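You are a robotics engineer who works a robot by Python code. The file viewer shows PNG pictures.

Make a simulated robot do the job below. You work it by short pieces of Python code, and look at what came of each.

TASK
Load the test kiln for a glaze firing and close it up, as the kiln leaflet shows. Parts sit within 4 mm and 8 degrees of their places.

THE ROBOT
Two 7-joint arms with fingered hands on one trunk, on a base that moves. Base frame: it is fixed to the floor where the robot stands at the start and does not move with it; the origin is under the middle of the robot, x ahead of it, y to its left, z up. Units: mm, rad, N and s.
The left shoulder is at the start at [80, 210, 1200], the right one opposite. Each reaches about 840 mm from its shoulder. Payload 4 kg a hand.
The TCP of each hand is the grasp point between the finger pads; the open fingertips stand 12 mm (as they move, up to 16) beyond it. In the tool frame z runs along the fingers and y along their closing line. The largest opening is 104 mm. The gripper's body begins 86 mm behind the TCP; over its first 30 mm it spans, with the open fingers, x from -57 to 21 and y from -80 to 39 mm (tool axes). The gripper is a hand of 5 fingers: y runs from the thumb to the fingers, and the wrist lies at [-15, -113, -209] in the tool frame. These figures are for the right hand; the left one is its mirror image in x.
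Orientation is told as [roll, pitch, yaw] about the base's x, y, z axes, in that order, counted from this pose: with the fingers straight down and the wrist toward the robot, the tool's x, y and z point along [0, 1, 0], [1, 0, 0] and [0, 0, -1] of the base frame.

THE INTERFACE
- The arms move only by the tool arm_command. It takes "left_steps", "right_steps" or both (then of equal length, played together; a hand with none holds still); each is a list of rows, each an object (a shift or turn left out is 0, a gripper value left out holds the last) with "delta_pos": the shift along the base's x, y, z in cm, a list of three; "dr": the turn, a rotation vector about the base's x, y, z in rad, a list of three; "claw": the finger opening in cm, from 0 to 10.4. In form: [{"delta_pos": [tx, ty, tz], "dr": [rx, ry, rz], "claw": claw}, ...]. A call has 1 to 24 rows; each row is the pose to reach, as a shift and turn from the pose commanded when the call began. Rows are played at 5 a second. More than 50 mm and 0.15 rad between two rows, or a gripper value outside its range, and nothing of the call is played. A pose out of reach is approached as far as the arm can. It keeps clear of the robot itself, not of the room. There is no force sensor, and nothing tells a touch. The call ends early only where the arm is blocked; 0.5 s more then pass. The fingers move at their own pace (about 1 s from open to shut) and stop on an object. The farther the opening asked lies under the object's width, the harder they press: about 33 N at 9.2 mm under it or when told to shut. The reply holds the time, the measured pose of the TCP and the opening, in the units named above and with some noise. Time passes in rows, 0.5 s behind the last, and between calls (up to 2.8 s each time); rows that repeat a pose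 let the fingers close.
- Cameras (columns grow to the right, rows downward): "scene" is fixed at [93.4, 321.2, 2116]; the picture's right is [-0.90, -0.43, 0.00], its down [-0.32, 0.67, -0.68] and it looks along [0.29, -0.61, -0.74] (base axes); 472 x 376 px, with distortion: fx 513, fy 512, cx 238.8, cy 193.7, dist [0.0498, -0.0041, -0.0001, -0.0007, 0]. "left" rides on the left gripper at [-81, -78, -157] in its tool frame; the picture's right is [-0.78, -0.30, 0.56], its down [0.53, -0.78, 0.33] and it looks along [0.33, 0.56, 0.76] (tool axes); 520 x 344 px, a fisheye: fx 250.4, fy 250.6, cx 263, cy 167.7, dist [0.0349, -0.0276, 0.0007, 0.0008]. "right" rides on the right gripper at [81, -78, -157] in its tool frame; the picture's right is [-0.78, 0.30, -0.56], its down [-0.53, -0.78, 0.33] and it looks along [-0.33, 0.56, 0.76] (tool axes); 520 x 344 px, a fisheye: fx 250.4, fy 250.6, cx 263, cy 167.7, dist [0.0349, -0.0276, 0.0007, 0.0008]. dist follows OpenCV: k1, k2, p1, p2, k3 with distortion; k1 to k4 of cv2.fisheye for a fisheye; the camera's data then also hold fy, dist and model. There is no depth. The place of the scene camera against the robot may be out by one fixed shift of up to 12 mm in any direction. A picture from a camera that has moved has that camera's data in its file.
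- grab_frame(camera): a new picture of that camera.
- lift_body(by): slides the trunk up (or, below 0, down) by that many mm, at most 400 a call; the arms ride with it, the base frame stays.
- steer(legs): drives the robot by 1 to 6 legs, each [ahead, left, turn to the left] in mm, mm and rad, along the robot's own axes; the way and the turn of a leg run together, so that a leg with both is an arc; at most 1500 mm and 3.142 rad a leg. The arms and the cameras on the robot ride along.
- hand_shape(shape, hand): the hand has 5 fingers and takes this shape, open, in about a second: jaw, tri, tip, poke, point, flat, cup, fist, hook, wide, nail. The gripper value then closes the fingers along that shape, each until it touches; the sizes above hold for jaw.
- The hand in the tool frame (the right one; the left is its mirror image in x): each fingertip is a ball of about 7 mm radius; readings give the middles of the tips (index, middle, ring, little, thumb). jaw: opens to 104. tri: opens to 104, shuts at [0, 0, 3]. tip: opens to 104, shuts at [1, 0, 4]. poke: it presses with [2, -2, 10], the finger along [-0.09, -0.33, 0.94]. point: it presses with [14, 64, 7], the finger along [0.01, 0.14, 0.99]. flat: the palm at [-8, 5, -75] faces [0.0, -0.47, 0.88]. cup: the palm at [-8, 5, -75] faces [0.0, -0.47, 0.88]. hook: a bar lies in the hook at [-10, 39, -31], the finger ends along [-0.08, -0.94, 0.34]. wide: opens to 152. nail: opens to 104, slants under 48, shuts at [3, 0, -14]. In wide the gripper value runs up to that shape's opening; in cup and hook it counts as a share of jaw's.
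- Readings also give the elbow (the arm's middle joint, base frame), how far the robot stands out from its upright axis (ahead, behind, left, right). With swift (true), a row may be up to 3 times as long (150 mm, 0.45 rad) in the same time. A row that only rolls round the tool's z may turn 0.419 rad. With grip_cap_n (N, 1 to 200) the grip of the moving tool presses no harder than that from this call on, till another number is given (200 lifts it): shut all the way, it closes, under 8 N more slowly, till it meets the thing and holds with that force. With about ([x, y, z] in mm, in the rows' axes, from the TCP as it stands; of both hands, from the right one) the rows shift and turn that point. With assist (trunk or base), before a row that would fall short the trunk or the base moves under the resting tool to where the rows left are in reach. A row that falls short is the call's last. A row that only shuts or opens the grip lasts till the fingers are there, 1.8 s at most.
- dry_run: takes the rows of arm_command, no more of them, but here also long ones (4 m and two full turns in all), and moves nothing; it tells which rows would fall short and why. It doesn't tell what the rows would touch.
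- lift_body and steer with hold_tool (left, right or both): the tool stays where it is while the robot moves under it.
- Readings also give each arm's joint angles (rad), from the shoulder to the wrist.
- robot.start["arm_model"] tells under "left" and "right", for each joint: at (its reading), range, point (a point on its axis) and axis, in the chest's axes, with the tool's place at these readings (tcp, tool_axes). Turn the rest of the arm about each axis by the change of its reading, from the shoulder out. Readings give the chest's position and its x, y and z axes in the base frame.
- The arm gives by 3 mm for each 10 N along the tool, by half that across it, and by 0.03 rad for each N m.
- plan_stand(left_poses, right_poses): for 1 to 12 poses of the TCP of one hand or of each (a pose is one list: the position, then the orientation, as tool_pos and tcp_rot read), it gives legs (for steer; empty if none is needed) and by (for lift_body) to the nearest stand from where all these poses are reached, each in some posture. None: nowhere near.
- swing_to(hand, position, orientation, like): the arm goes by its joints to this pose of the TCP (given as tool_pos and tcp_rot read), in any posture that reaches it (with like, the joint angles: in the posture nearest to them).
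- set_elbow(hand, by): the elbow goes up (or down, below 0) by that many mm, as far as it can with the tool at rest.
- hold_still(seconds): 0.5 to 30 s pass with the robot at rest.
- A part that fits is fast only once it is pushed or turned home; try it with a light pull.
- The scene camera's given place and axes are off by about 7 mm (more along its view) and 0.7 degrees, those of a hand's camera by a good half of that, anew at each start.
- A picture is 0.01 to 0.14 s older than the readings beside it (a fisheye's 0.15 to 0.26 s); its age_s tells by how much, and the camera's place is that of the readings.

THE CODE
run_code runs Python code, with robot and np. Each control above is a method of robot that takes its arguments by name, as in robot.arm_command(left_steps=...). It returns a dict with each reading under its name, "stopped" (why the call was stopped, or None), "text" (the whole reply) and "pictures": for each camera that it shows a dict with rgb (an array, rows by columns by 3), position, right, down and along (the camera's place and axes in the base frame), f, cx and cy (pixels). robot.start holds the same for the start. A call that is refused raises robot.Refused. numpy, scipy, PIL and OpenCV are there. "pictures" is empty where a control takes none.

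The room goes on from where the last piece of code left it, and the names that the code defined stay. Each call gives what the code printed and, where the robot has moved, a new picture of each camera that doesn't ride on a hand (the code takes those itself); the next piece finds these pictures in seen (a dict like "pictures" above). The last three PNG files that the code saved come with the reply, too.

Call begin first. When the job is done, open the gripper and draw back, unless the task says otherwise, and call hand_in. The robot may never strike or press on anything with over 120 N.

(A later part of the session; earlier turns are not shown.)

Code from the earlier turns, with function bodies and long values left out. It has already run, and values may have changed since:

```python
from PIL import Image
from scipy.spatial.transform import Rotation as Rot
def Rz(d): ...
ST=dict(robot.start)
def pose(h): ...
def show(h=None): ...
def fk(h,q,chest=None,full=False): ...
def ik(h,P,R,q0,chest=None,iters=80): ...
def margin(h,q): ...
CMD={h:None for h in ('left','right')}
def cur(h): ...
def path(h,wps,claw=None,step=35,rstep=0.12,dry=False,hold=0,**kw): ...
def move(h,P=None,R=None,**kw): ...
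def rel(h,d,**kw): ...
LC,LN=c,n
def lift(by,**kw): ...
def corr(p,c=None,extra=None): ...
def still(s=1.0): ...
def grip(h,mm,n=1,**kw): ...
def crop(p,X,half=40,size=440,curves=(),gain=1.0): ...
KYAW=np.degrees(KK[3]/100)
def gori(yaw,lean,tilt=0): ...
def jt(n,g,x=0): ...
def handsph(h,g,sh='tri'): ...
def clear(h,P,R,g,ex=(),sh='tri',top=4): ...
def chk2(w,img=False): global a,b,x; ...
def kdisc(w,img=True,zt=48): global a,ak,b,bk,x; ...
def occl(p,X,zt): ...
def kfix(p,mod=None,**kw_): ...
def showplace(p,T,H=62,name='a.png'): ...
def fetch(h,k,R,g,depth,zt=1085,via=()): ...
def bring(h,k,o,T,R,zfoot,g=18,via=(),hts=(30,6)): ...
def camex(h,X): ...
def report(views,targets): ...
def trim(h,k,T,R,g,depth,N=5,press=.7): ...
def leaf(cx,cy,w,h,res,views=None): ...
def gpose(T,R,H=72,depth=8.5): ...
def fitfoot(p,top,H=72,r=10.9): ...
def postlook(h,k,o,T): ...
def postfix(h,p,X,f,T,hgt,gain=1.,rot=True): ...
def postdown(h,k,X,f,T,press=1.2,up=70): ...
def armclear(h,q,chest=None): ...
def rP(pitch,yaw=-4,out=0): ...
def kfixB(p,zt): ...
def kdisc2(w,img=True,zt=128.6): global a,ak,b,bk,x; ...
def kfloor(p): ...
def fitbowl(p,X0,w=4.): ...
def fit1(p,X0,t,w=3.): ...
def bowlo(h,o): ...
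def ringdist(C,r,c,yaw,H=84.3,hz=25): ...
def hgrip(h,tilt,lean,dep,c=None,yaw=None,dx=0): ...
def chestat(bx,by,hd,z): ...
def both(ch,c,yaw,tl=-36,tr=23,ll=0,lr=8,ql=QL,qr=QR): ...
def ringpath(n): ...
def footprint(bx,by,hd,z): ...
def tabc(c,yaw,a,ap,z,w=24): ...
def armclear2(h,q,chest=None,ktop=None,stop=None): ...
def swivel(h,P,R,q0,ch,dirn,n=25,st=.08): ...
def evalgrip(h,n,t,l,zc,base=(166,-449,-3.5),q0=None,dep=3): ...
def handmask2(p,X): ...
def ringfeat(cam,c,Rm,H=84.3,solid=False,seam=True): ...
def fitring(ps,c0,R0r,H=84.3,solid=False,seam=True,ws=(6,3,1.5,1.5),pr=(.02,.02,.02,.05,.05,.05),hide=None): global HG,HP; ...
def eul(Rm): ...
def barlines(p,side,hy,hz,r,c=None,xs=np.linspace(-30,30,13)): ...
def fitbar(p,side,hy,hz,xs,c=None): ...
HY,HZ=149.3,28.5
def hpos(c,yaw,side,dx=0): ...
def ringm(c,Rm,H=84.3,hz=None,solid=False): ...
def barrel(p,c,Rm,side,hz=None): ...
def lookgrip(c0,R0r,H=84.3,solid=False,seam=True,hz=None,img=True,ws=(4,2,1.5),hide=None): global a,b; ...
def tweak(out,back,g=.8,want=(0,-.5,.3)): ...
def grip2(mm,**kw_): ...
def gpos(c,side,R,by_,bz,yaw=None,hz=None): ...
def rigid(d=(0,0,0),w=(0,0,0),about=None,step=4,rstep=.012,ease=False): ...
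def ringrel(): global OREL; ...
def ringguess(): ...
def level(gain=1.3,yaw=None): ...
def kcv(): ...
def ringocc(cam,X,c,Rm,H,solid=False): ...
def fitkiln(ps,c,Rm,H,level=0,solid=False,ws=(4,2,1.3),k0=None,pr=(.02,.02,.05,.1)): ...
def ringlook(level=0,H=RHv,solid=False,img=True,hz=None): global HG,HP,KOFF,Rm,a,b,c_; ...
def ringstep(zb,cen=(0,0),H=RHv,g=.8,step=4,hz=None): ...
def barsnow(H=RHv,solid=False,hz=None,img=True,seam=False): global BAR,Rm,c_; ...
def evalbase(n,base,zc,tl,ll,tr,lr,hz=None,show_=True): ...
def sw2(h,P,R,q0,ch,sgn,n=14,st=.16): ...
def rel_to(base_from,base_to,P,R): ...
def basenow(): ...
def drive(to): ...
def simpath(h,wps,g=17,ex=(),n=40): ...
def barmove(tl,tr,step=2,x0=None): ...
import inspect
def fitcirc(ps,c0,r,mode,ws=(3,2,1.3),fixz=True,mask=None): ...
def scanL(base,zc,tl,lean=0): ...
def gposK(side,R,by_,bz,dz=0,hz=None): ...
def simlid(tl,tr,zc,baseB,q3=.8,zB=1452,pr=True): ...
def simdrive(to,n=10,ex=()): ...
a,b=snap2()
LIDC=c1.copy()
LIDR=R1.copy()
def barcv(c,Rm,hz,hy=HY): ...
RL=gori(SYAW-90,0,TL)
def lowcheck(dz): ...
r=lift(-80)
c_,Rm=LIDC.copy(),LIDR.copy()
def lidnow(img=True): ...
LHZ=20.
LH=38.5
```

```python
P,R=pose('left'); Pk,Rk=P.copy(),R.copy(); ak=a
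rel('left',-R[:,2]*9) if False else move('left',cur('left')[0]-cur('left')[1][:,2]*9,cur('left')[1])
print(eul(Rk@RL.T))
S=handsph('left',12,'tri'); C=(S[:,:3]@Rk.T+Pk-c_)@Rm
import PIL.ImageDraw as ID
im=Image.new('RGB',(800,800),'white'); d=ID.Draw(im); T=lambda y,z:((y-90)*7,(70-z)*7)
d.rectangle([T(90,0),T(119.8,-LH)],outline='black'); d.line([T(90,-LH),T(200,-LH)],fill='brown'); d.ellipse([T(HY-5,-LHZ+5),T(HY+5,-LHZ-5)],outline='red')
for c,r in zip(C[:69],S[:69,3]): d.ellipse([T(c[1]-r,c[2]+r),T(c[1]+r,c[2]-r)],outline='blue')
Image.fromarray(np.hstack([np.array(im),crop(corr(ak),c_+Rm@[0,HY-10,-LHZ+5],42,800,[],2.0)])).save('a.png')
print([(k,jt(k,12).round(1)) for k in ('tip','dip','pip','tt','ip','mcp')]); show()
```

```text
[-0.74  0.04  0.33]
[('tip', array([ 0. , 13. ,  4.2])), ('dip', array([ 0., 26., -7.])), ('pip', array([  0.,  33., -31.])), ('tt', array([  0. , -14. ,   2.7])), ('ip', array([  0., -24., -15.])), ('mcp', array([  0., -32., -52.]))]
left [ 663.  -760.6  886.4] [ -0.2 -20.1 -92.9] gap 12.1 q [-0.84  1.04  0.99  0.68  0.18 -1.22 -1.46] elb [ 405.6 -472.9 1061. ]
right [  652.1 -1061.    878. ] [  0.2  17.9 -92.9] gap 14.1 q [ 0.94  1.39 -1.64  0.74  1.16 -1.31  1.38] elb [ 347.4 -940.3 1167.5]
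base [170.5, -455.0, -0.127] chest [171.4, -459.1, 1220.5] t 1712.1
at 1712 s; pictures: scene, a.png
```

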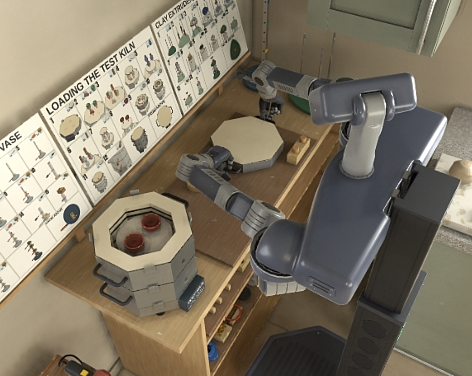

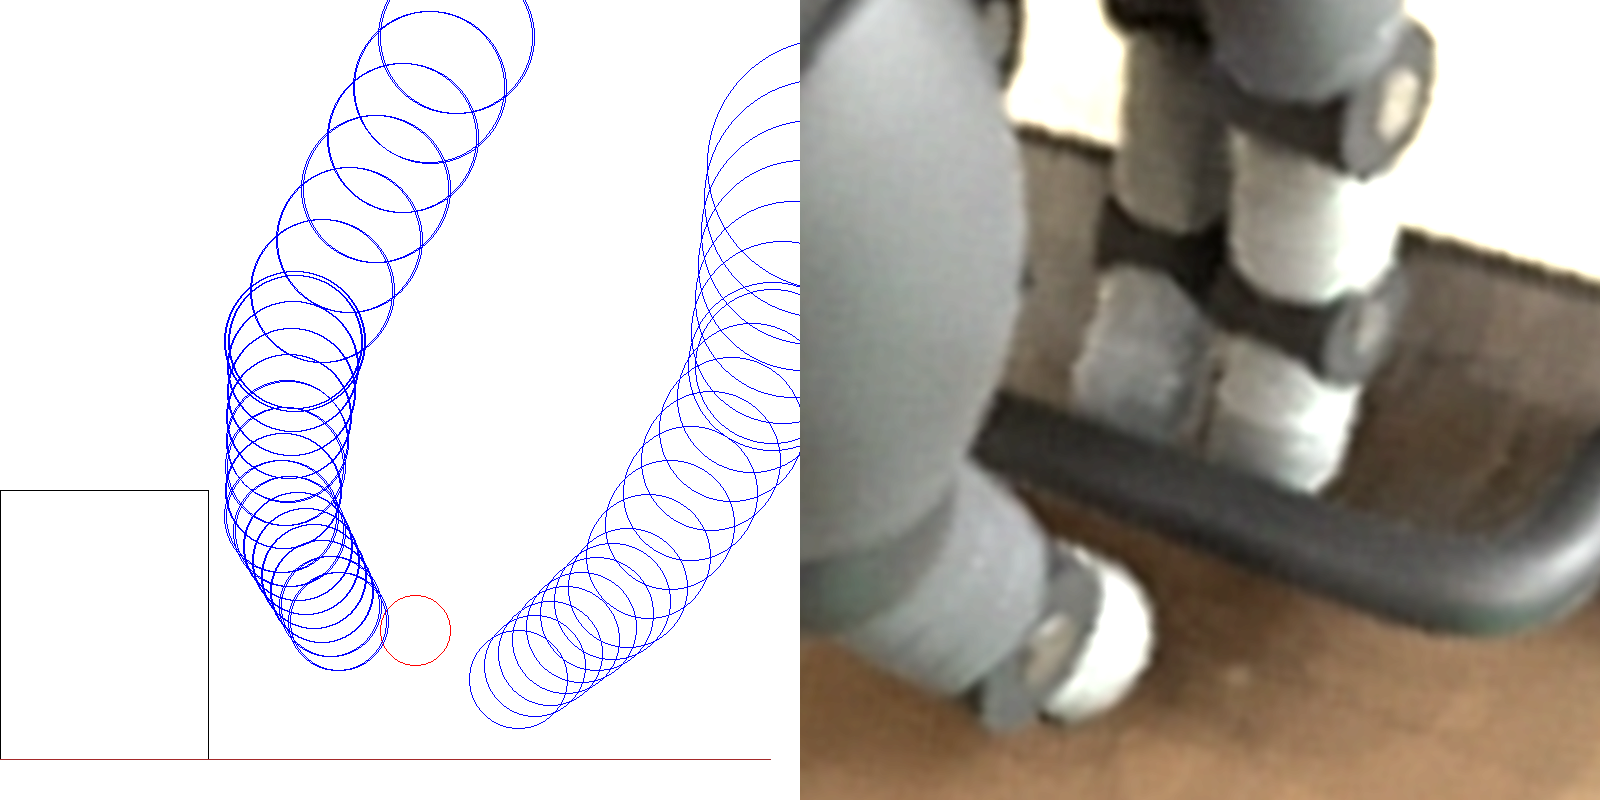

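```python
def slotgap(h,t,g,by,bz,rd=9.5):
    # 2-D room: (inner digit to bar, outer digit to bar, jacket, board)
    t=np.radians(abs(t)); sg=1 if h=='left' else -1
    Y=sg*np.array([-np.cos(t),np.sin(t)]); Z=np.array([-np.sin(t),-np.cos(t)])
    T=lambda p:(p[1]-by)*Y+(p[2]-bz)*Z
    off=np.array([0,.7,0])
    def chain(ks,rs,o):
        ps=[T(jt(k,g)+o) for k in ks]; return np.vstack([np.linspace(np.r_[ps[i],rs[i]],np.r_[ps[i+1],rs[i+1]],12) for i in range(2)])
    F=chain(('tip','dip','pip'),(7,rd,9.5),off); Th=chain(('tt','ip','mcp'),(7,rd,11),-off+[0,0,.7])
    A=np.vstack([F,Th]); bar=lambda C:(np.hypot(C[:,0],C[:,1])-5-C[:,2]).min()
    jac=(np.hypot(np.maximum(A[:,0]+HY-119.8,0),np.maximum(A[:,1]-LHZ,0))-A[:,2]).min()
    return np.array([bar(F),bar(Th),jac,(A[:,1]-A[:,2]+LH-LHZ).min()])
print(slotgap('left',20,12,1.8,1.4).round(1),slotgap('left',20,12,-.5,3.6).round(1),slotgap('right',18,14,1.1,-3.9).round(1))
for t in (24,28,32):
    for g in (12,10,6,2):
        o=[]
        for bz in (6,3,0,-2,-4,-6):
            by=max(np.arange(-4,5,.25),key=lambda y:slotgap('left',t,g,y,bz)[:3].min()); s=slotgap('left',t,g,by,bz); o.append('%g:y%.1f %.1f/b%.1f'%(bz,by,s[:3].min(),s[3]))
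        print(t,g,'  '.join(o))
```

```text
[ 0.2  4.6 -0.5  4. ] [ 2.2  2.2 -1.9  6.8] [ 3.7  6.2 -2.  -0.3]
24 12 6:y0.2 1.4/b7.8  3:y1.0 0.6/b4.7  0:y2.0 0.3/b1.6  -2:y3.0 0.4/b-0.6  -4:y4.2 0.5/b-3.0  -6:y4.8 0.4/b-5.0
24 10 6:y0.2 1.4/b7.8  3:y1.0 0.6/b4.7  0:y2.0 0.3/b1.6  -2:y3.0 0.4/b-0.6  -4:y4.2 0.5/b-3.0  -6:y4.8 0.4/b-5.0
24 6 6:y0.2 1.4/b7.8  3:y1.0 0.6/b4.7  0:y2.0 0.3/b1.6  -2:y3.0 0.4/b-0.6  -4:y4.2 0.5/b-3.0  -6:y4.8 0.4/b-5.0
24 2 6:y0.2 1.4/b7.8  3:y1.0 0.6/b4.7  0:y2.0 0.3/b1.6  -2:y3.0 0.4/b-0.6  -4:y4.2 0.5/b-3.0  -6:y4.8 0.4/b-5.0
28 12 6:y-0.5 2.3/b7.1  3:y0.2 1.4/b4.1  0:y1.5 0.9/b0.9  -2:y2.5 0.8/b-1.3  -4:y3.5 0.9/b-3.6  -6:y4.8 1.1/b-5.9
28 10 6:y-0.5 2.3/b7.1  3:y0.2 1.4/b4.1  0:y1.5 0.9/b0.9  -2:y2.5 0.8/b-1.3  -4:y3.5 0.9/b-3.6  -6:y4.8 1.1/b-5.9
28 6 6:y-0.5 2.3/b7.1  3:y0.2 1.4/b4.1  0:y1.5 0.9/b0.9  -2:y2.5 0.8/b-1.3  -4:y3.5 0.9/b-3.6  -6:y4.8 1.1/b-5.9
28 2 6:y-0.5 2.3/b7.1  3:y0.2 1.4/b4.1  0:y1.5 0.9/b0.9  -2:y2.5 0.8/b-1.3  -4:y3.5 0.9/b-3.6  -6:y4.8 1.1/b-5.9
32 12 6:y-0.5 2.3/b6.2  3:y-0.5 2.2/b3.6  0:y0.8 1.6/b0.4  -2:y1.8 1.5/b-1.8  -4:y3.0 1.5/b-4.2  -6:y4.5 1.6/b-6.6
32 10 6:y-0.5 2.3/b6.2  3:y-0.5 2.2/b3.6  0:y0.8 1.6/b0.4  -2:y1.8 1.5/b-1.8  -4:y3.0 1.5/b-4.2  -6:y4.5 1.6/b-6.6
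32 6 6:y-0.5 2.3/b6.2  3:y-0.5 2.2/b3.6  0:y0.8 1.6/b0.4  -2:y1.8 1.5/b-1.8  -4:y3.0 1.5/b-4.2  -6:y4.5 1.6/b-6.6
32 2 6:y-0.5 2.3/b6.2  3:y-0.5 2.2/b3.6  0:y0.8 1.6/b0.4  -2:y1.8 1.5/b-1.8  -4:y3.0 1.5/b-4.2  -6:y4.5 1.6/b-6.6
at 1712 s; pictures: none, as the robot has not moved
```

```python
_jt0=jt
def jt2(k,g):
    a,b=_jt0(k,12),_jt0(k,30); return a+(b-a)*(g-12)/18
src=inspect.getsource(slotgap).replace('jt(k,g)','jt2(k,g)'); exec(src)
for t in (24,28,32):
    for g in (12,9,6,3):
        o=[]
        for bz in (6,3,0,-2,-4,-6):
            by=max(np.arange(-4,5,.25),key=lambda y:slotgap('left',t,g,y,bz)[:3].min()); s=slotgap('left',t,g,by,bz); o.append('%g:y%.1f %.1f/b%.1f'%(bz,by,s[:3].min(),s[3]))
        print(t,g,'  '.join(o))
for t in (14,18):
    for g in (12,7,3):
        o=[]
        for bz in (-2,-4,-6,-8):
            by=max(np.arange(-4,5,.25),key=lambda y:slotgap('right',t,g,y,bz)[:3].min()); s=slotgap('right',t,g,by,bz); o.append('%g:y%.1f %.1f/b%.1f'%(bz,by,s[:3].min(),s[3]))
        print('R',t,g,'  '.join(o))
```

```text
24 12 6:y0.2 1.4/b7.8  3:y1.0 0.6/b4.7  0:y2.0 0.3/b1.6  -2:y3.0 0.4/b-0.6  -4:y4.2 0.5/b-3.0  -6:y4.8 0.4/b-5.0
24 9 6:y-0.5 0.9/b8.6  3:y-0.2 0.5/b5.8  0:y0.8 0.2/b2.7  -2:y1.8 0.3/b0.4  -4:y3.0 0.5/b-1.9  -6:y4.2 0.9/b-4.2
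24 6 6:y-0.5 -0.4/b9.2  3:y-0.5 -0.5/b6.5  0:y-0.2 0.0/b3.6  -2:y0.5 0.1/b1.5  -4:y1.8 0.4/b-0.9  -6:y3.0 0.8/b-3.2
24 3 6:y-0.8 -1.7/b9.8  3:y-0.5 -1.8/b7.0  0:y-0.2 -1.2/b4.2  -2:y-0.2 -0.3/b2.3  -4:y0.5 0.3/b0.2  -6:y1.8 0.6/b-2.1
28 12 6:y-0.5 2.3/b7.1  3:y0.2 1.4/b4.1  0:y1.5 0.9/b0.9  -2:y2.5 0.8/b-1.3  -4:y3.5 0.9/b-3.6  -6:y4.8 1.1/b-5.9
28 9 6:y-0.5 0.9/b7.8  3:y-0.5 0.9/b5.1  0:y0.2 0.8/b2.1  -2:y1.2 0.7/b-0.1  -4:y2.5 0.8/b-2.5  -6:y3.8 1.2/b-4.8
28 6 6:y-0.5 -0.4/b8.4  3:y-0.5 -0.5/b5.7  0:y-0.2 0.0/b3.0  -2:y0.0 0.6/b1.1  -4:y1.2 0.8/b-1.3  -6:y2.5 1.1/b-3.6
28 3 6:y-0.8 -1.7/b9.1  3:y-0.5 -1.8/b6.4  0:y-0.2 -1.2/b3.6  -2:y-0.2 -0.3/b1.8  -4:y0.0 0.7/b-0.0  -6:y1.5 1.0/b-2.5
32 12 6:y-0.5 2.3/b6.2  3:y-0.5 2.2/b3.6  0:y0.8 1.6/b0.4  -2:y1.8 1.5/b-1.8  -4:y3.0 1.5/b-4.2  -6:y4.5 1.6/b-6.6
32 9 6:y-0.5 0.9/b6.9  3:y-0.5 0.9/b4.3  0:y-0.5 1.3/b1.8  -2:y0.5 1.4/b-0.4  -4:y1.8 1.4/b-2.8  -6:y3.2 1.6/b-5.3
32 6 6:y-0.5 -0.4/b7.6  3:y-0.5 -0.5/b5.1  0:y-0.2 0.0/b2.4  -2:y-0.2 0.9/b0.7  -4:y0.5 1.2/b-1.4  -6:y2.0 1.5/b-3.9
32 3 6:y-0.8 -1.7/b8.4  3:y-0.5 -1.8/b5.8  0:y-0.2 -1.2/b3.1  -2:y-0.2 -0.3/b1.4  -4:y0.0 0.7/b-0.4  -6:y1.0 1.3/b-2.7
R 14 12 -2:y-2.5 1.3/b1.6  -4:y-3.2 1.4/b-0.6  -6:y-3.8 1.6/b-2.6  -8:y-4.0 1.4/b-4.6
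R 14 7 -2:y-0.5 1.1/b2.5  -4:y-1.2 1.2/b0.4  -6:y-1.8 1.4/b-1.7  -8:y-2.5 1.7/b-3.8
R 14 3 -2:y-0.2 -0.3/b2.9  -4:y0.0 0.7/b1.0  -6:y-0.2 1.4/b-1.0  -8:y-1.0 1.6/b-3.1
R 18 12 -2:y-1.8 2.0/b0.8  -4:y-2.5 2.1/b-1.3  -6:y-3.2 2.2/b-3.4  -8:y-4.0 2.3/b-5.6
R 18 7 -2:y-0.2 1.3/b1.9  -4:y-0.5 1.8/b-0.1  -6:y-1.2 1.9/b-2.2  -8:y-2.0 2.0/b-4.3
R 18 3 -2:y-0.2 -0.3/b2.4  -4:y0.0 0.7/b0.6  -6:y0.2 1.8/b-1.3  -8:y-0.5 1.9/b-3.4
at 1712 s; pictures: none, as the robot has not moved
```

```python
SYAW=float(eul(Rm)[2]); LIDC=c_.copy()
TL=-27; RL=gori(SYAW-90,0,TL)
move('left',cur('left')[0]+[0,2,16],cur('left')[1])
wl=[(gpos(LIDC,1,RL,-.5,20,hz=LHZ),RL)]; simpath('left',wl,ex=('stack','handles','board'),n=5)
path('left',wl,step=5,rstep=.03) if 'rstep' in inspect.signature(path).parameters else path('left',wl)
grip('left',9); still(.5); lidnow(); lowcheck(0)
```

```text
left hand (67.2, 'ledge') [ 665. -755.  900.] arm (21, 'kiln') [ 665. -755.  900.] mg 0.68 [-0.84  1.02  1.04  0.71  0.29 -1.26 -1.55]
ring [ 656.1 -912.9  901.7] [ 0.04  0.24 -3.11] 0.15 [66, 15]
   left [-0.2  0.5  0.4] bar in tool, jacket gap [ 0.2 -0.3 20.5] 15.8 dev [-0.8  0.6  0.5] gap 8.4 [[-9.2, 12.2, 4.1], [9.6, 12.6, 4.1], [-0.7, -13.0, 2.9]]
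   right [ 0.4  0.1 -0.6] bar in tool, jacket gap [-3.3  1.7 -2.1] 0.5 dev [ 1.2 -1.   1.2] gap 10.4 [[8.9, 13.1, 3.7], [-8.2, 13.9, 3.9], [-0.1, -14.5, 4.4]]
    left if trunk 0 [(21, 'kiln'), (68, 'ledge'), (96, 'board')] [(68.9, 'ledge'), (85.3, 'kiln')]
    right if trunk 0 [(82, 'stack'), (89, 'leaf'), (90, 'ledge')] [(13.5, 'ledge'), (36.7, 'leaflet')]
at 1716 s; pictures: scene, a.png
```

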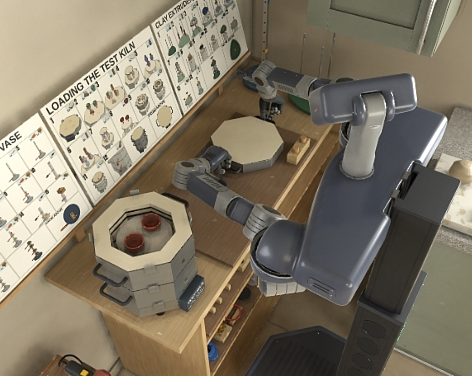

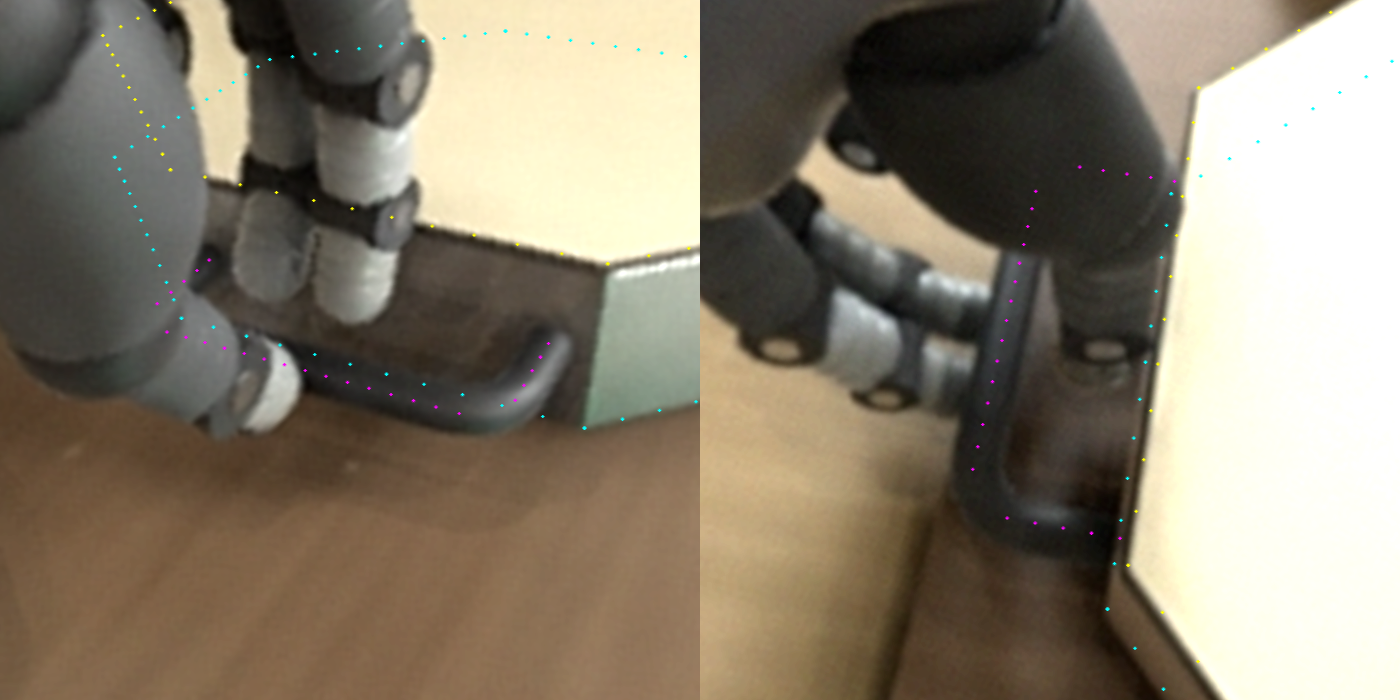

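```python
barmove((-.5,6),(0.5,-2.5),step=3); barmove((0.3,0),(0.5,-2.5),step=1.5); barmove((1.2,-2.3),(0.5,-2.5),step=1.5); still(.5); lidnow()
def tipz():
    for h in ('left','right'):
        P,R=pose(h); print(h,'tip bottoms',(np.array(ST[h+'_fingertips'])[[0,1,4]]@R.T+P)[:,2].round(1)-7)
tipz()
```

```text
ring [ 656.  -913.3  901.5] [-0.07  0.09 -3.15] 0.08 [65, 21]
   left [0.2 1.2 0.4] bar in tool, jacket gap [ 0.8 -0.1 -2.6] 0.2 dev [-1.4 -0.4  0.4] gap 11.1 [[-9.7, 10.6, 4.1], [9.0, 11.2, 3.9], [0.1, -13.2, 1.7]]
   right [ 0.   0.  -0.7] bar in tool, jacket gap [-2.9 -1.  -4.5] 2.4 dev [ 0.2 -2.4 -1.3] gap 10.7 [[8.4, 13.9, 4.4], [-8.7, 14.5, 4.1], [-0.1, -14.5, 4.4]]
left tip bottoms [873.5 874.  864.9]
right tip bottoms [860.6 860.7 869.4]
at 1722 s; pictures: scene, a.png
```

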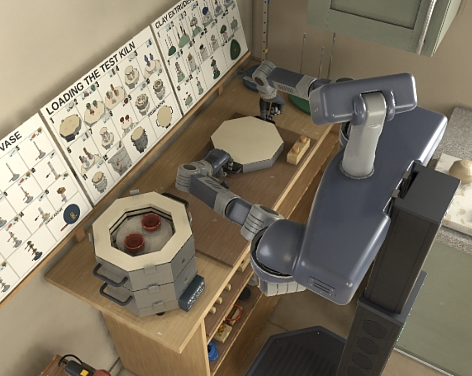

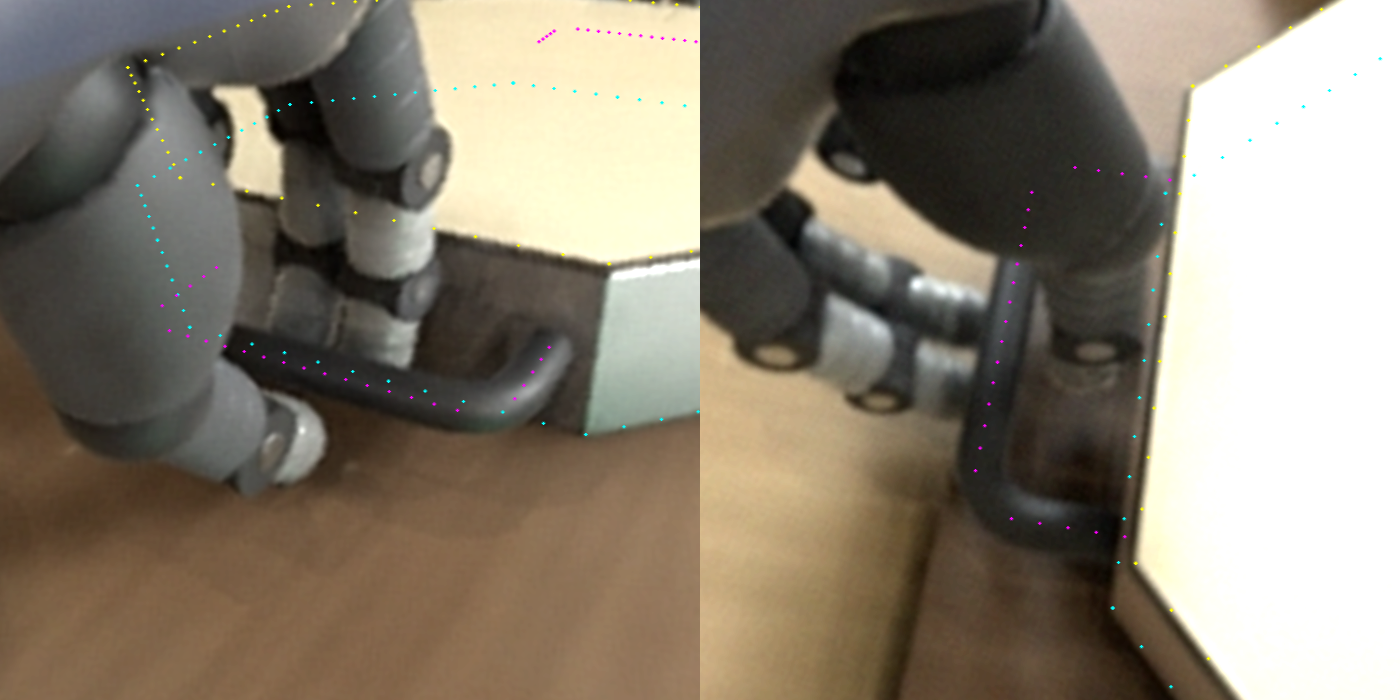

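```python
grip2(4,grip_cap_n=200); barmove((0.7,-5.5),(0,-6.5),step=1.5); still(.5); lidnow(img=False); tipz()
grip2(0); still(1); lidnow(); tipz()
```

```text
ring [ 656.9 -914.   901.5] [ 0.01 -0.09 -3.26] 0.1 [65, 17]
   left [0.6 1.1 0.3] bar in tool, jacket gap [ 1.   0.8 -7.8] -1.3 dev [-0.5 -2.  -1.7] gap 5.6 [[-8.6, 8.0, 3.8], [9.2, 8.3, 3.1], [-0.8, -6.1, 0.7]]
   right [-0.5 -0.1 -0.1] bar in tool, jacket gap [-2.6  0.4 -5.8] 0.5 dev [ 0.6 -3.  -0.1] gap 6.5 [[9.2, 10.3, 4.2], [-8.7, 9.2, 3.2], [-0.1, -9.5, 2.6]]
left tip bottoms [867.6 868.4 864. ]
right tip bottoms [860.3 861.5 867.8]
ring [ 657.4 -915.5  902.4] [ 0.2  -0.11 -2.36] 0.12 [66, 15]
   left [0.1 1.6 0.5] bar in tool, jacket gap [  0.6   2.  -12. ] -2.3 dev [-1.9 -3.7 -4.2] gap 0.0 [[-10.1, 6.0, 4.4], [9.3, 0.8, 2.4], [-0.8, -0.8, -0.3]]
   right [ 0.4  0.1 -0.4] bar in tool, jacket gap [ -1.9   4.5 -11.7] -5.1 dev [ 3.5  1.5 -4.3] gap 0.2 [[8.3, 5.6, 3.2], [-8.6, -0.2, 0.0], [0.9, -0.7, -0.2]]
left tip bottoms [864.2 863.6 865.3]
right tip bottoms [859.6 864.3 864.7]
at 1728 s; pictures: scene, a.png
```

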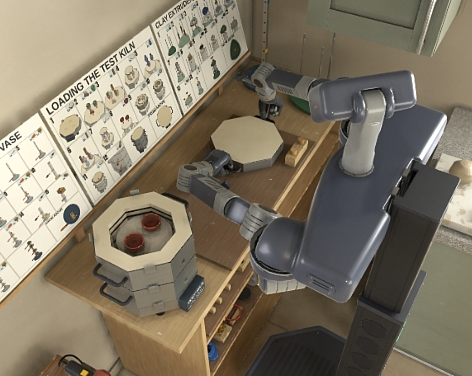

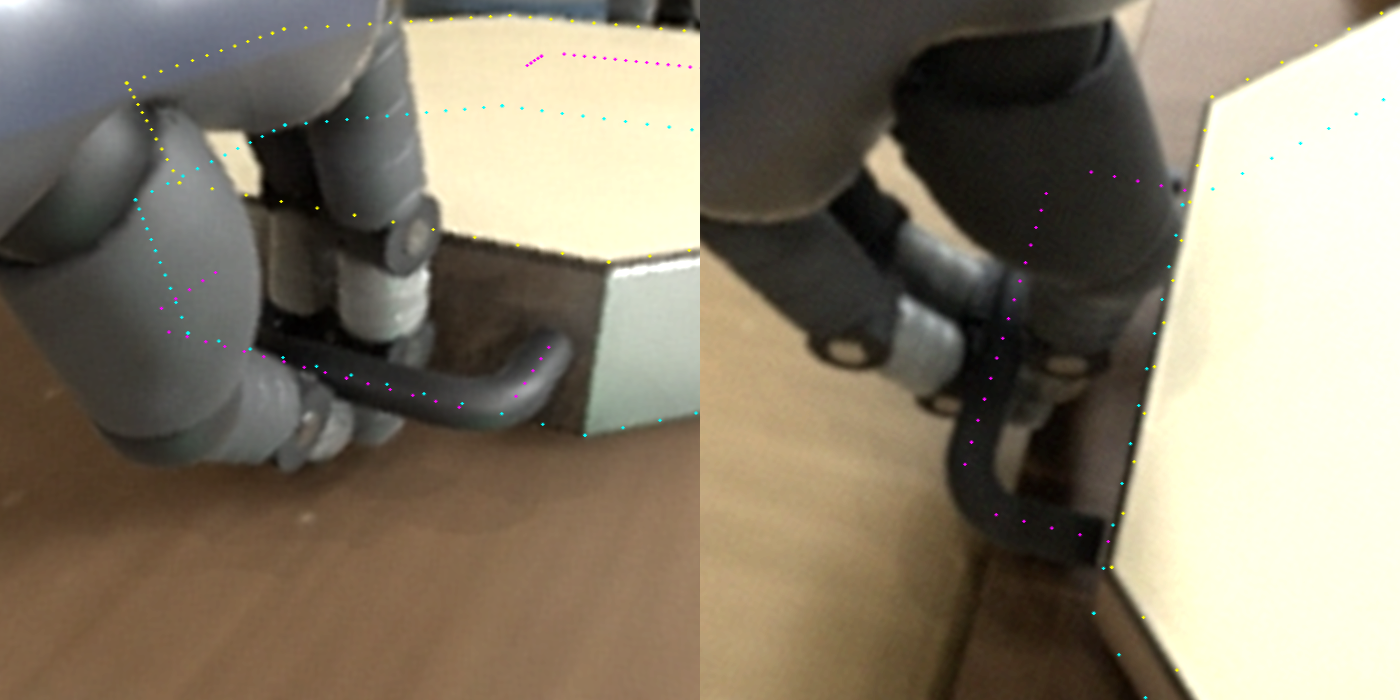

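```python
ringrel()
rigid((0,0,8),step=1.5,ease=True); still(1)
c_,Rm=ringguess(); lidnow(); ringrel(); show()
```

```text
ring [ 656.4 -911.6  908.4] [ 0.34 -2.45 -2.64] 0.11 [66, 15]
   left [0.2 1.3 0.4] bar in tool, jacket gap [  1.    0.5 -12.7] -3.9 dev [-1.9 -1.7 -5.9] gap 0.0 [[-8.6, 4.4, 3.6], [8.9, 0.9, 0.5], [-1.9, -2.0, 1.2]]
   right [ 0.1 -0.2 -0.1] bar in tool, jacket gap [ -2.4   4.  -11.8] -4.7 dev [ 2.7  4.8 -6.5] gap 0.1 [[8.1, 2.9, 2.6], [-10.8, -0.7, 1.2], [0.4, -1.1, 0.7]]
left [ 663.3 -766.8  878. ] [ -0.1 -26.6 -93. ] gap 0.0 q [-0.83  1.01  1.04  0.64  0.31 -1.19 -1.58] elb [ 404.  -466.9 1057.2]
right [  652.9 -1053.    877. ] [ -0.1  18.5 -92.7] gap 0.1 q [ 0.95  1.38 -1.65  0.76  1.17 -1.31  1.4 ] elb [ 343.1 -942.5 1171.9]
base [170.5, -454.9, -0.127] chest [173.4, -459.0, 1225.7] t 1732.0
at 1732 s; pictures: scene, a.png
```

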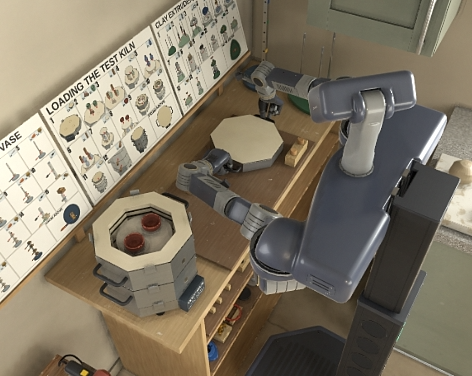

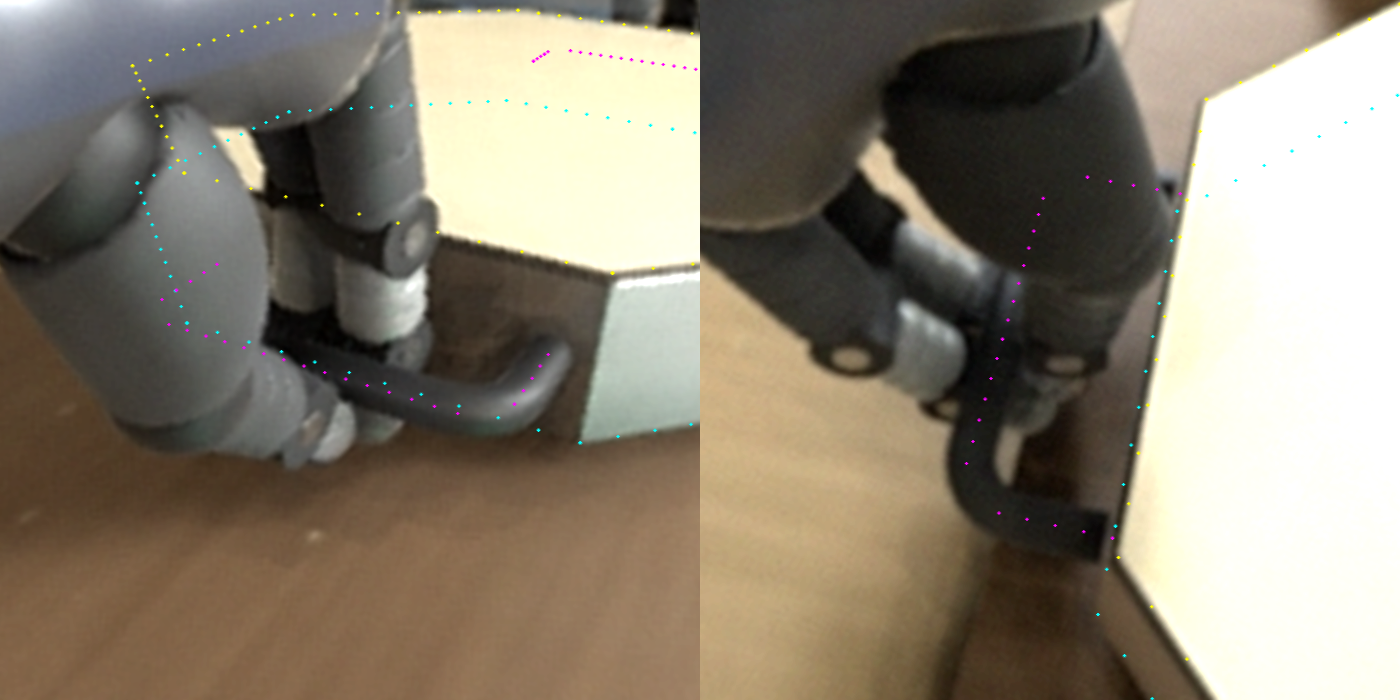

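```python
rigid((0,0,14),step=2,ease=True); still(1.5)
c_,Rm=ringguess(); lidnow(img=False); ringrel(); lowcheck(0)
```

```text
ring [ 656.5 -911.   921.5] [ 0.57 -2.96 -2.8 ] 0.12 [65, 15]
   left [0.3 0.6 0.1] bar in tool, jacket gap [  0.9   0.1 -12.7] -4.2 dev [-1.2 -2.1 -6.5] gap 0.0 [[-9.6, 4.0, 4.3], [8.9, -0.3, 0.8], [-0.8, -1.6, 1.3]]
   right [-0.2 -0.2 -0.1] bar in tool, jacket gap [ -2.5   3.8 -11.7] -4.4 dev [ 2.4  5.3 -8. ] gap 0.1 [[8.1, 2.9, 2.6], [-10.8, -0.7, 1.2], [0.4, -1.1, 0.7]]
    left if trunk 0 [(31, 'kiln'), (67, 'ledge'), (89, 'board')] [(70.3, 'ledge'), (99.3, 'kiln')]
    right if trunk 0 [(87, 'ledge'), (89, 'leaf'), (95, 'stack')] [(10.0, 'leaflet'), (12.9, 'ledge')]
at 1736 s; pictures: scene
```

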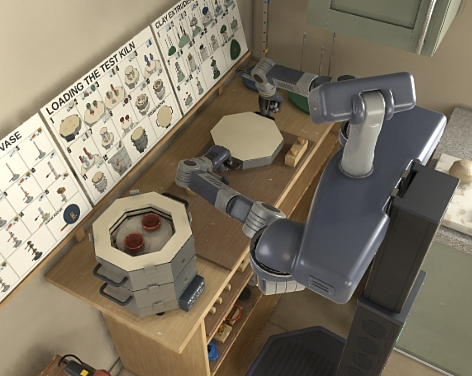

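```python
rigid((-14,0,8),step=3,ease=True); r=lift(50); print(r['stopped']); rigid((-24,0,4),step=4,ease=True); still(.5)
c_,Rm=ringguess(); lidnow(img=False); ringrel()
def levelL(gain=1.0):
    e=Rot.from_matrix(Rz(KYAW)@Rm.T).as_rotvec(degrees=True); ay=Rz(KYAW)@[0,1,0]; w=e+ay*(e@ay)*(gain-1)
    rigid((0,0,0),w,about=c_+Rm@[0,0,-LHZ],rstep=.008)
levelL(); still(.5); c_,Rm=ringguess(); lidnow(); ringrel(); show(); lowcheck(0); lowcheck(100); lowcheck(180)
```

```text
None
ring [ 618.6 -910.9  984.7] [ 0.5  -3.71 -3.03] 0.14 [64, 15]
   left [0.7 1.4 0.4] bar in tool, jacket gap [  0.9   0.  -12.7] -4.3 dev [1.4 0.9 1.5] gap 0.0 [[-9.6, 4.0, 4.3], [8.4, -0.5, 0.4], [-0.8, -1.6, 1.3]]
   right [-0.9 -0.   1.3] bar in tool, jacket gap [ -2.8   3.6 -12.1] -4.4 dev [-0.2  1.4  1.3] gap 0.1 [[8.2, 2.8, 3.0], [-10.8, -0.7, 1.2], [0.4, -1.1, 0.7]]
ring [ 619.4 -911.   985.7] [ 0.22 -0.08 -3.56] 0.14 [63, 15]
   left [0.6 0.7 0.1] bar in tool, jacket gap [  1.1   0.1 -12.7] -4.2 dev [0.6 0.1 2.5] gap 0.0 [[-9.6, 4.0, 4.3], [8.4, -0.5, 0.4], [-0.8, -1.6, 1.3]]
   right [-0.3 -0.1  0. ] bar in tool, jacket gap [ -2.7   3.5 -12.2] -4.4 dev [-0.1  1.1  0.2] gap 0.1 [[8.2, 2.8, 3.0], [-10.8, -0.7, 1.2], [0.4, -1.1, 0.7]]
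left [ 626.8 -767.5  955.2] [ -4.2 -27.  -91.8] gap 0.0 q [-0.97  0.98  1.09  0.87  0.3  -1.31 -1.46] elb [ 371.5 -481.1 1095.7]
right [  611.3 -1052.9   954.7] [ -4.2  18.  -94.6] gap 0.1 q [ 1.05  1.45 -1.66  0.93  1.18 -1.43  1.43] elb [ 320.2 -956.3 1237.6]
base [170.5, -454.9, -0.127] chest [172.7, -459.4, 1272.4] t 1746.3
    left if trunk 0 [(43, 'kiln'), (95, 'ledge'), (96, 'leaf')] [(93.3, 'leaflet'), (93.5, 'ledge')]
    right if trunk 0 [(125, 'cab'), (126, 'leaf'), (126, 'ledge')] [(52.0, 'leaflet'), (63.1, 'ledge')]
    left if trunk 100 [(94, 'kiln'), (117, 'leaf'), (122, 'ledge')] [(115.0, 'leaflet'), (115.1, 'ledge')]
    right if trunk 100 [(97, 'cab'), (150, 'leaf'), (177, 'ledge')] [(75.8, 'leaflet'), (139.3, 'ledge')]
    left if trunk 180 [(136, 'leaf'), (153, 'kiln'), (173, 'ledge')] [(134.1, 'leaflet'), (152.5, 'ledge')]
    right if trunk 180 [(95, 'cab'), (169, 'leaf'), (238, 'ledge')] [(94.9, 'leaflet'), (154.8, 'ledge')]
at 1746 s; pictures: scene, a.png
```

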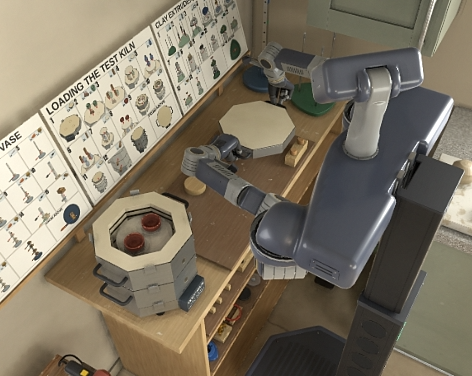

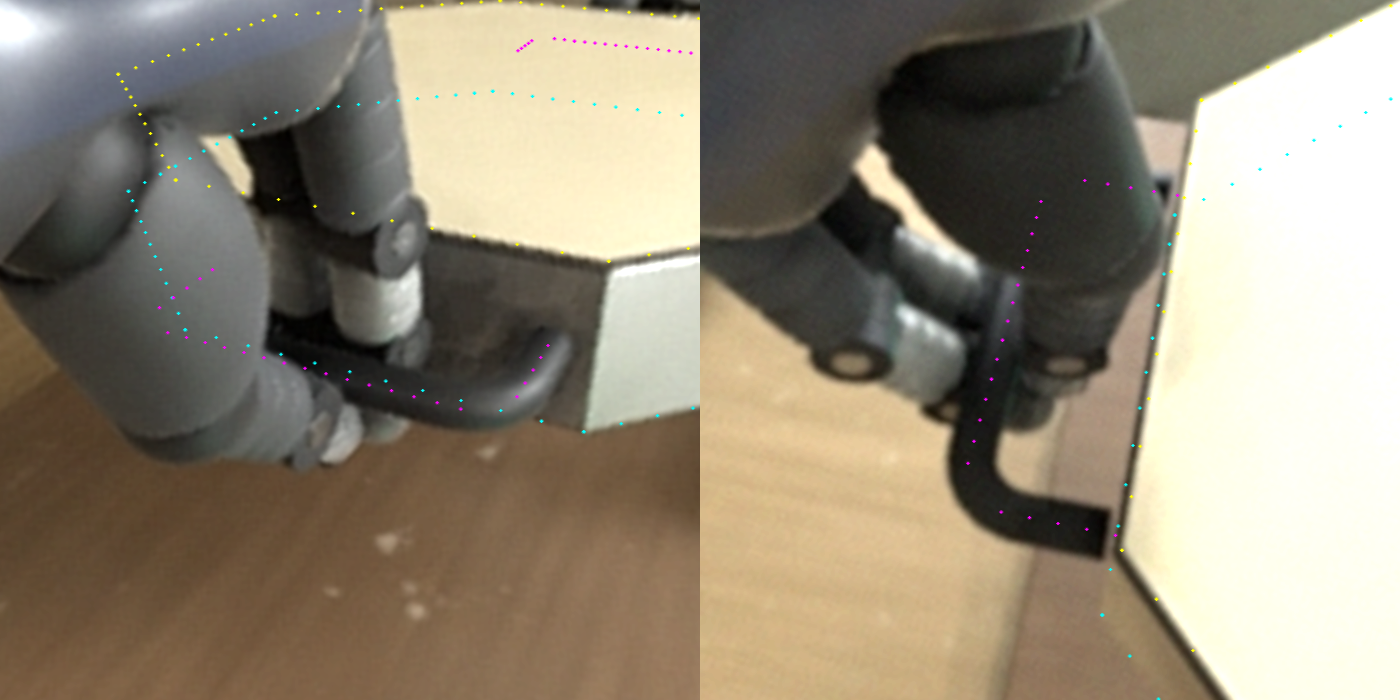

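```python
r=lift(178); print(r['stopped']); still(.5); c_,Rm=ringguess(); lidnow(img=False); ringrel(); show()
def simcarry(seq,ktop=1090):
    """seq: list of (lid top centre in world, base pose, chest z)"""
    for h in ('left','right'):
        P0,R=cur(h); q=np.array(ST[h+'_joint angles']); ca=c_.copy(); ba=np.r_[basenow(),ST['chest position'][2]]
        for cb,bb,zc in seq:
            bb=np.r_[bb,zc]; mg=9; em=0; cl=(999,); ch_=(999,)
            for u in np.linspace(0,1,12):
                ch=chestat(*(ba+(bb-ba)*u)); P=P0+ca+(np.array(cb)-ca)*u-c_; q,e,er=ik(h,P,R,q,ch); em=max(em,e); mg=min(mg,margin(h,q).min()); cl=min(cl,armclear2(h,q,ch,ktop=ktop)[0]); ch_=min(ch_,clear(h,P,R,10,('stack','handles'),top=1)[0])
            print(h,round(em),q.round(2),fk(h,q,ch,True)[2][3].round(),round(mg,2),cl,ch_); ca=np.array(cb,float); ba=bb
A_=basenow()
simcarry([((675,-640,1175),A_,1450),((605,-303,1175),(100,-118,-7),1450),((664,-303,1175),(100,-118,-7),1450),((664,-303,1128),(100,-118,-7),1410)])
```

```text
None
ring [ 619.2 -911.6 1162.5] [-0.09  0.08 -3.26] 0.17 [65, 13]
   left [0.3 1.9 0.8] bar in tool, jacket gap [  0.9  -0.3 -12.9] -4.7 dev [-0.5  0.4 -0.4] gap 0.0 [[-9.6, 4.0, 4.3], [8.4, -0.5, 0.4], [-0.8, -1.6, 1.3]]
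   right [-0.   0.1 -1.1] bar in tool, jacket gap [ -3.5   4.1 -10.5] -4.4 dev [0.4 0.1 1. ] gap 0.1 [[8.3, 3.7, 2.0], [-10.8, -0.7, 1.2], [0.4, -1.1, 0.7]]
left [ 626.  -767.  1132.5] [ -4.1 -27.  -91.8] gap 0.0 q [-0.97  0.99  1.1   0.87  0.29 -1.32 -1.45] elb [ 367.7 -483.2 1270.5]
right [  613.4 -1053.6  1131.7] [ -4.   18.  -94.3] gap 0.1 q [ 1.06  1.46 -1.67  0.94  1.2  -1.43  1.43] elb [ 318.  -956.7 1414.5]
base [170.5, -454.9, -0.127] chest [174.0, -460.3, 1446.2] t 1750.2
left 0 [-0.55  0.86  1.13  1.18  0.35 -1.96 -1.64] [ 438. -407. 1248.] 0.04 (92, 'kiln') (63.8, 'kiln')
left 0 [-0.55  0.86  1.13  1.17  0.34 -1.96 -1.64] [ 368.  -70. 1249.] 0.04 (95, 'kiln') (37.2, 'tab')
left 0 [-0.35  1.    1.04  0.83  0.27 -1.83 -1.69] [ 417.  -45. 1280.] 0.05 (134, 'leaf') (47.1, 'tab')
left 0 [-0.34  0.99  1.04  0.81  0.27 -1.82 -1.7 ] [ 417.  -43. 1238.] 0.17 (123, 'leaf') (10.1, 'kiln')
right 0 [ 0.66  1.43 -1.64  1.27  1.21 -1.69  2.1 ] [ 418. -897. 1410.] 0.32 (93, 'cab') (60.5, 'leaflet')
right 0 [ 0.67  1.43 -1.64  1.27  1.21 -1.69  2.1 ] [ 348. -560. 1410.] 0.32 (133, 'leaf') (51.5, 'tab')
right 0 [ 0.49  1.44 -1.62  0.94  1.22 -1.64  1.96] [ 386. -520. 1413.] 0.32 (160, 'kiln') (50.0, 'kiln')
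right 0 [ 0.48  1.43 -1.63  0.93  1.21 -1.63  1.96] [ 387. -519. 1369.] 0.37 (113, 'kiln') (5.7, 'kiln')
at 1750 s; pictures: scene
```

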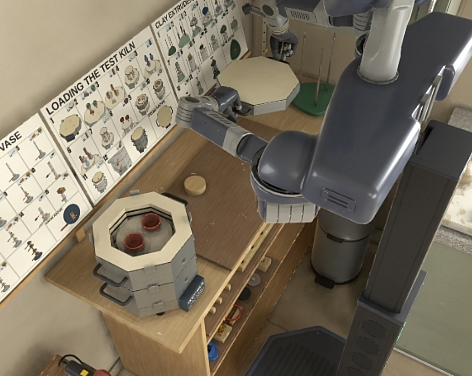

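```python
simcarry([((660,-770,1173),A_,1446),((585,-435,1173),(95,-120,-7),1446),((664,-303,1173),(95,-120,-7),1446),((664,-303,1128),(95,-120,-7),1410)])
print('lid back to leaflet',((np.array([660+121,-770,1135.])-LC)@LN).round(1),((np.array([664+121,-303,1135.])-LC)@LN).round(1))
```

```text
left 0 [-0.79  0.91  1.13  1.09  0.32 -1.68 -1.53] [ 403. -450. 1256.] 0.33 (105, 'kiln') (107.1, 'leaflet')
left 0 [-0.79  0.91  1.12  1.08  0.32 -1.68 -1.53] [ 328. -114. 1257.] 0.33 (93, 'kiln') (39.1, 'kiln')
left 0 [-0.33  1.02  1.04  0.8   0.26 -1.83 -1.69] [ 417.  -44. 1280.] 0.18 (94, 'kiln') (39.1, 'kiln')
left 0 [-0.32  1.01  1.04  0.78  0.26 -1.81 -1.71] [ 417.  -42. 1242.] 0.18 (123, 'leaf') (10.1, 'kiln')
right 0 [ 0.88  1.45 -1.66  1.15  1.19 -1.57  1.78] [ 366. -934. 1414.] 0.43 (93, 'cab') (65.6, 'leaflet')
right 0 [ 0.89  1.45 -1.66  1.15  1.19 -1.57  1.78] [ 291. -599. 1414.] 0.43 (138, 'leaf') (65.6, 'leaflet')
right 0 [ 0.47  1.44 -1.62  0.91  1.22 -1.64  1.95] [ 385. -518. 1411.] 0.37 (158, 'kiln') (48.4, 'kiln')
right 0 [ 0.46  1.43 -1.63  0.9   1.22 -1.62  1.95] [ 386. -516. 1370.] 0.37 (113, 'kiln') (5.7, 'kiln')
lid back to leaflet 27.2 55.5
at 1750 s; pictures: none, as the robot has not moved
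```

```python
rigid(np.array([646,-775,1174])-c_,step=7,ease=True); still(.5)
c_,Rm=ringguess(); lidnow(img=False); ringrel(); show()
```

```text
ring [ 645.4 -774.4 1176.1] [-0.03 -0.62 -3.66] 0.12 [64, 13]
   left [ 0.  -0.3 -0.2] bar in tool, jacket gap [  1.1   0.5 -12.3] -3.6 dev [ 0.3 -0.3  0.7] gap 0.0 [[-9.6, 4.0, 4.3], [8.4, -0.5, 0.4], [-0.8, -1.6, 1.3]]
   right [0.1 0.  0.3] bar in tool, jacket gap [ -2.8   3.4 -12.6] -4.3 dev [-1.8  0.6  2.2] gap 0.1 [[8.3, 3.7, 2.0], [-10.8, -0.7, 1.2], [0.4, -1.1, 0.7]]
left [ 653.3 -629.6 1145.2] [ -4.2 -27.  -91.9] gap 0.0 q [-0.85  0.88  1.14  1.17  0.35 -1.7  -1.51] elb [ 385.9 -450.5 1252.1]
right [ 638.1 -915.9 1145.2] [ -4.2  18.1 -94.4] gap 0.1 q [ 0.95  1.48 -1.69  1.25  1.21 -1.58  1.82] elb [ 349.9 -944.7 1425.1]
base [170.5, -454.9, -0.127] chest [173.2, -457.9, 1449.4] t 1756.3
at 1756 s; pictures: scene
```

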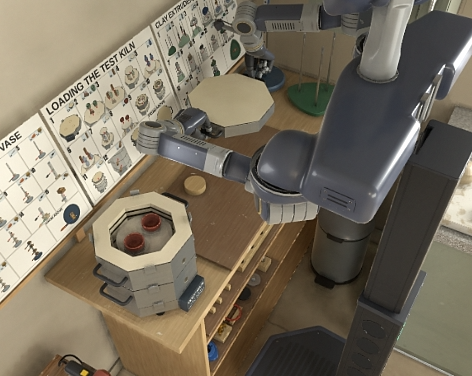

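```python
drive((95,-122,-7)); print(ST.get('stopped')); CMD['left']=CMD['right']=None; still(1)
c_,Rm=ringguess(); lidnow(img=False); ringrel(); show()
simcarry([((664,-303,1176),basenow(),ST['chest position'][2])])
```

```text
base [  91.7 -116.5   -6.8]
None
ring [ 568.6 -438.6 1172. ] [-0.24 -0.71 -3.67] 0.11 [63, 15]
   left [0.  0.3 0.1] bar in tool, jacket gap [  1.3  -0.7 -12.9] -5.0 dev [-0.5  0.   0.3] gap 0.0 [[-9.5, 2.5, 4.1], [9.2, -2.0, 1.0], [0.2, -3.5, 2.4]]
   right [ 0.4 -0.  -0.1] bar in tool, jacket gap [ -2.6   5.  -12.2] -5.7 dev [ 0.2  0.  -0.4] gap 0.1 [[7.4, 5.5, 2.5], [-10.8, -0.7, 1.2], [0.5, -0.2, 0.1]]
left [ 576.5 -295.7 1140.2] [ -4.4 -26.8 -91.5] gap 0.0 q [-0.85  0.88  1.14  1.16  0.35 -1.69 -1.51] elb [ 309.7 -117.9 1253.9]
right [ 561.8 -579.2 1142.6] [ -4.2  18.3 -94.1] gap 0.1 q [ 0.95  1.47 -1.68  1.25  1.2  -1.58  1.82] elb [ 270.9 -610.  1418.7]
base [91.6, -116.6, -0.119] chest [97.0, -125.4, 1448.6] t 1760.9
left 0 [-0.32  1.03  1.03  0.76  0.25 -1.8  -1.69] [ 416.  -39. 1286.] 0.21 (92, 'kiln') (35.2, 'tab')
right 0 [ 0.46  1.45 -1.63  0.89  1.24 -1.63  1.93] [ 384. -513. 1416.] 0.37 (162, 'kiln') (51.2, 'kiln')
at 1761 s; pictures: scene
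```

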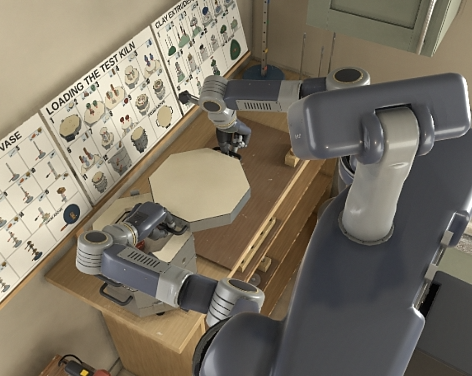

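```python
rigid(np.array([662,-303,1176])-c_,step=7,ease=True); still(.5)
c_,Rm=ringguess(); lidnow(img=False); ringrel(); levelL(); still(.5)
KOFF=np.array([0,1.8,1.2,-.2])
def lidlook(img=True): return ringlook(level=2,H=LH,solid=True,hz=LHZ,img=img)
top,bot,kc,kR=lidlook(); show()
```

```text
ring [ 662.4 -304.7 1176.3] [-0.51 -1.89 -3.53] 0.15 [60, 13]
   left [ 0.2  0.4 -0. ] bar in tool, jacket gap [  1.3  -0.6 -13.2] -5.1 dev [-0.  -1.8 -0.7] gap 0.0 [[-9.5, 2.5, 4.1], [9.2, -2.0, 1.0], [0.2, -3.5, 2.4]]
   right [ 0.3 -0.1  0.1] bar in tool, jacket gap [ -2.7   6.8 -14.3] -8.0 dev [ 1.6  0.4 -0.5] gap 0.1 [[8.3, 3.9, 2.9], [-10.1, -2.3, -0.1], [0.9, 3.3, -0.6]]
ring 0.21 [60, 17] kiln [-1.   1.2  1.9  0.2] 0.17 [46, 8] | top [ -1.1  -1.4 256.2] bottom [  0.8  -1.5 217.8] rot [-0.05 -2.76 -0.21]
    left only: bottom [  0.2  -4.2 214.3] bars [  1.   -0.3 -13.8] [ -2.4   6.6 -17. ] dev [ 0. -2.  0.] [ 0.4  1.5 -1.5]
left [ 669.7 -162.2 1146.4] [ -6.4 -26.5 -90.6] gap 0.0 q [-0.32  1.01  1.01  0.8   0.28 -1.84 -1.65] elb [ 414.4  -42.9 1280.2]
right [ 653.9 -442.4 1144. ] [ -6.   18.9 -94.7] gap 0.1 q [ 0.46  1.46 -1.63  0.92  1.26 -1.66  1.95] elb [ 384.1 -521.3 1417.9]
base [91.6, -116.6, -0.119] chest [99.5, -122.8, 1450.2] t 1771.2
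at 1771 s; pictures: scene, a.png
```

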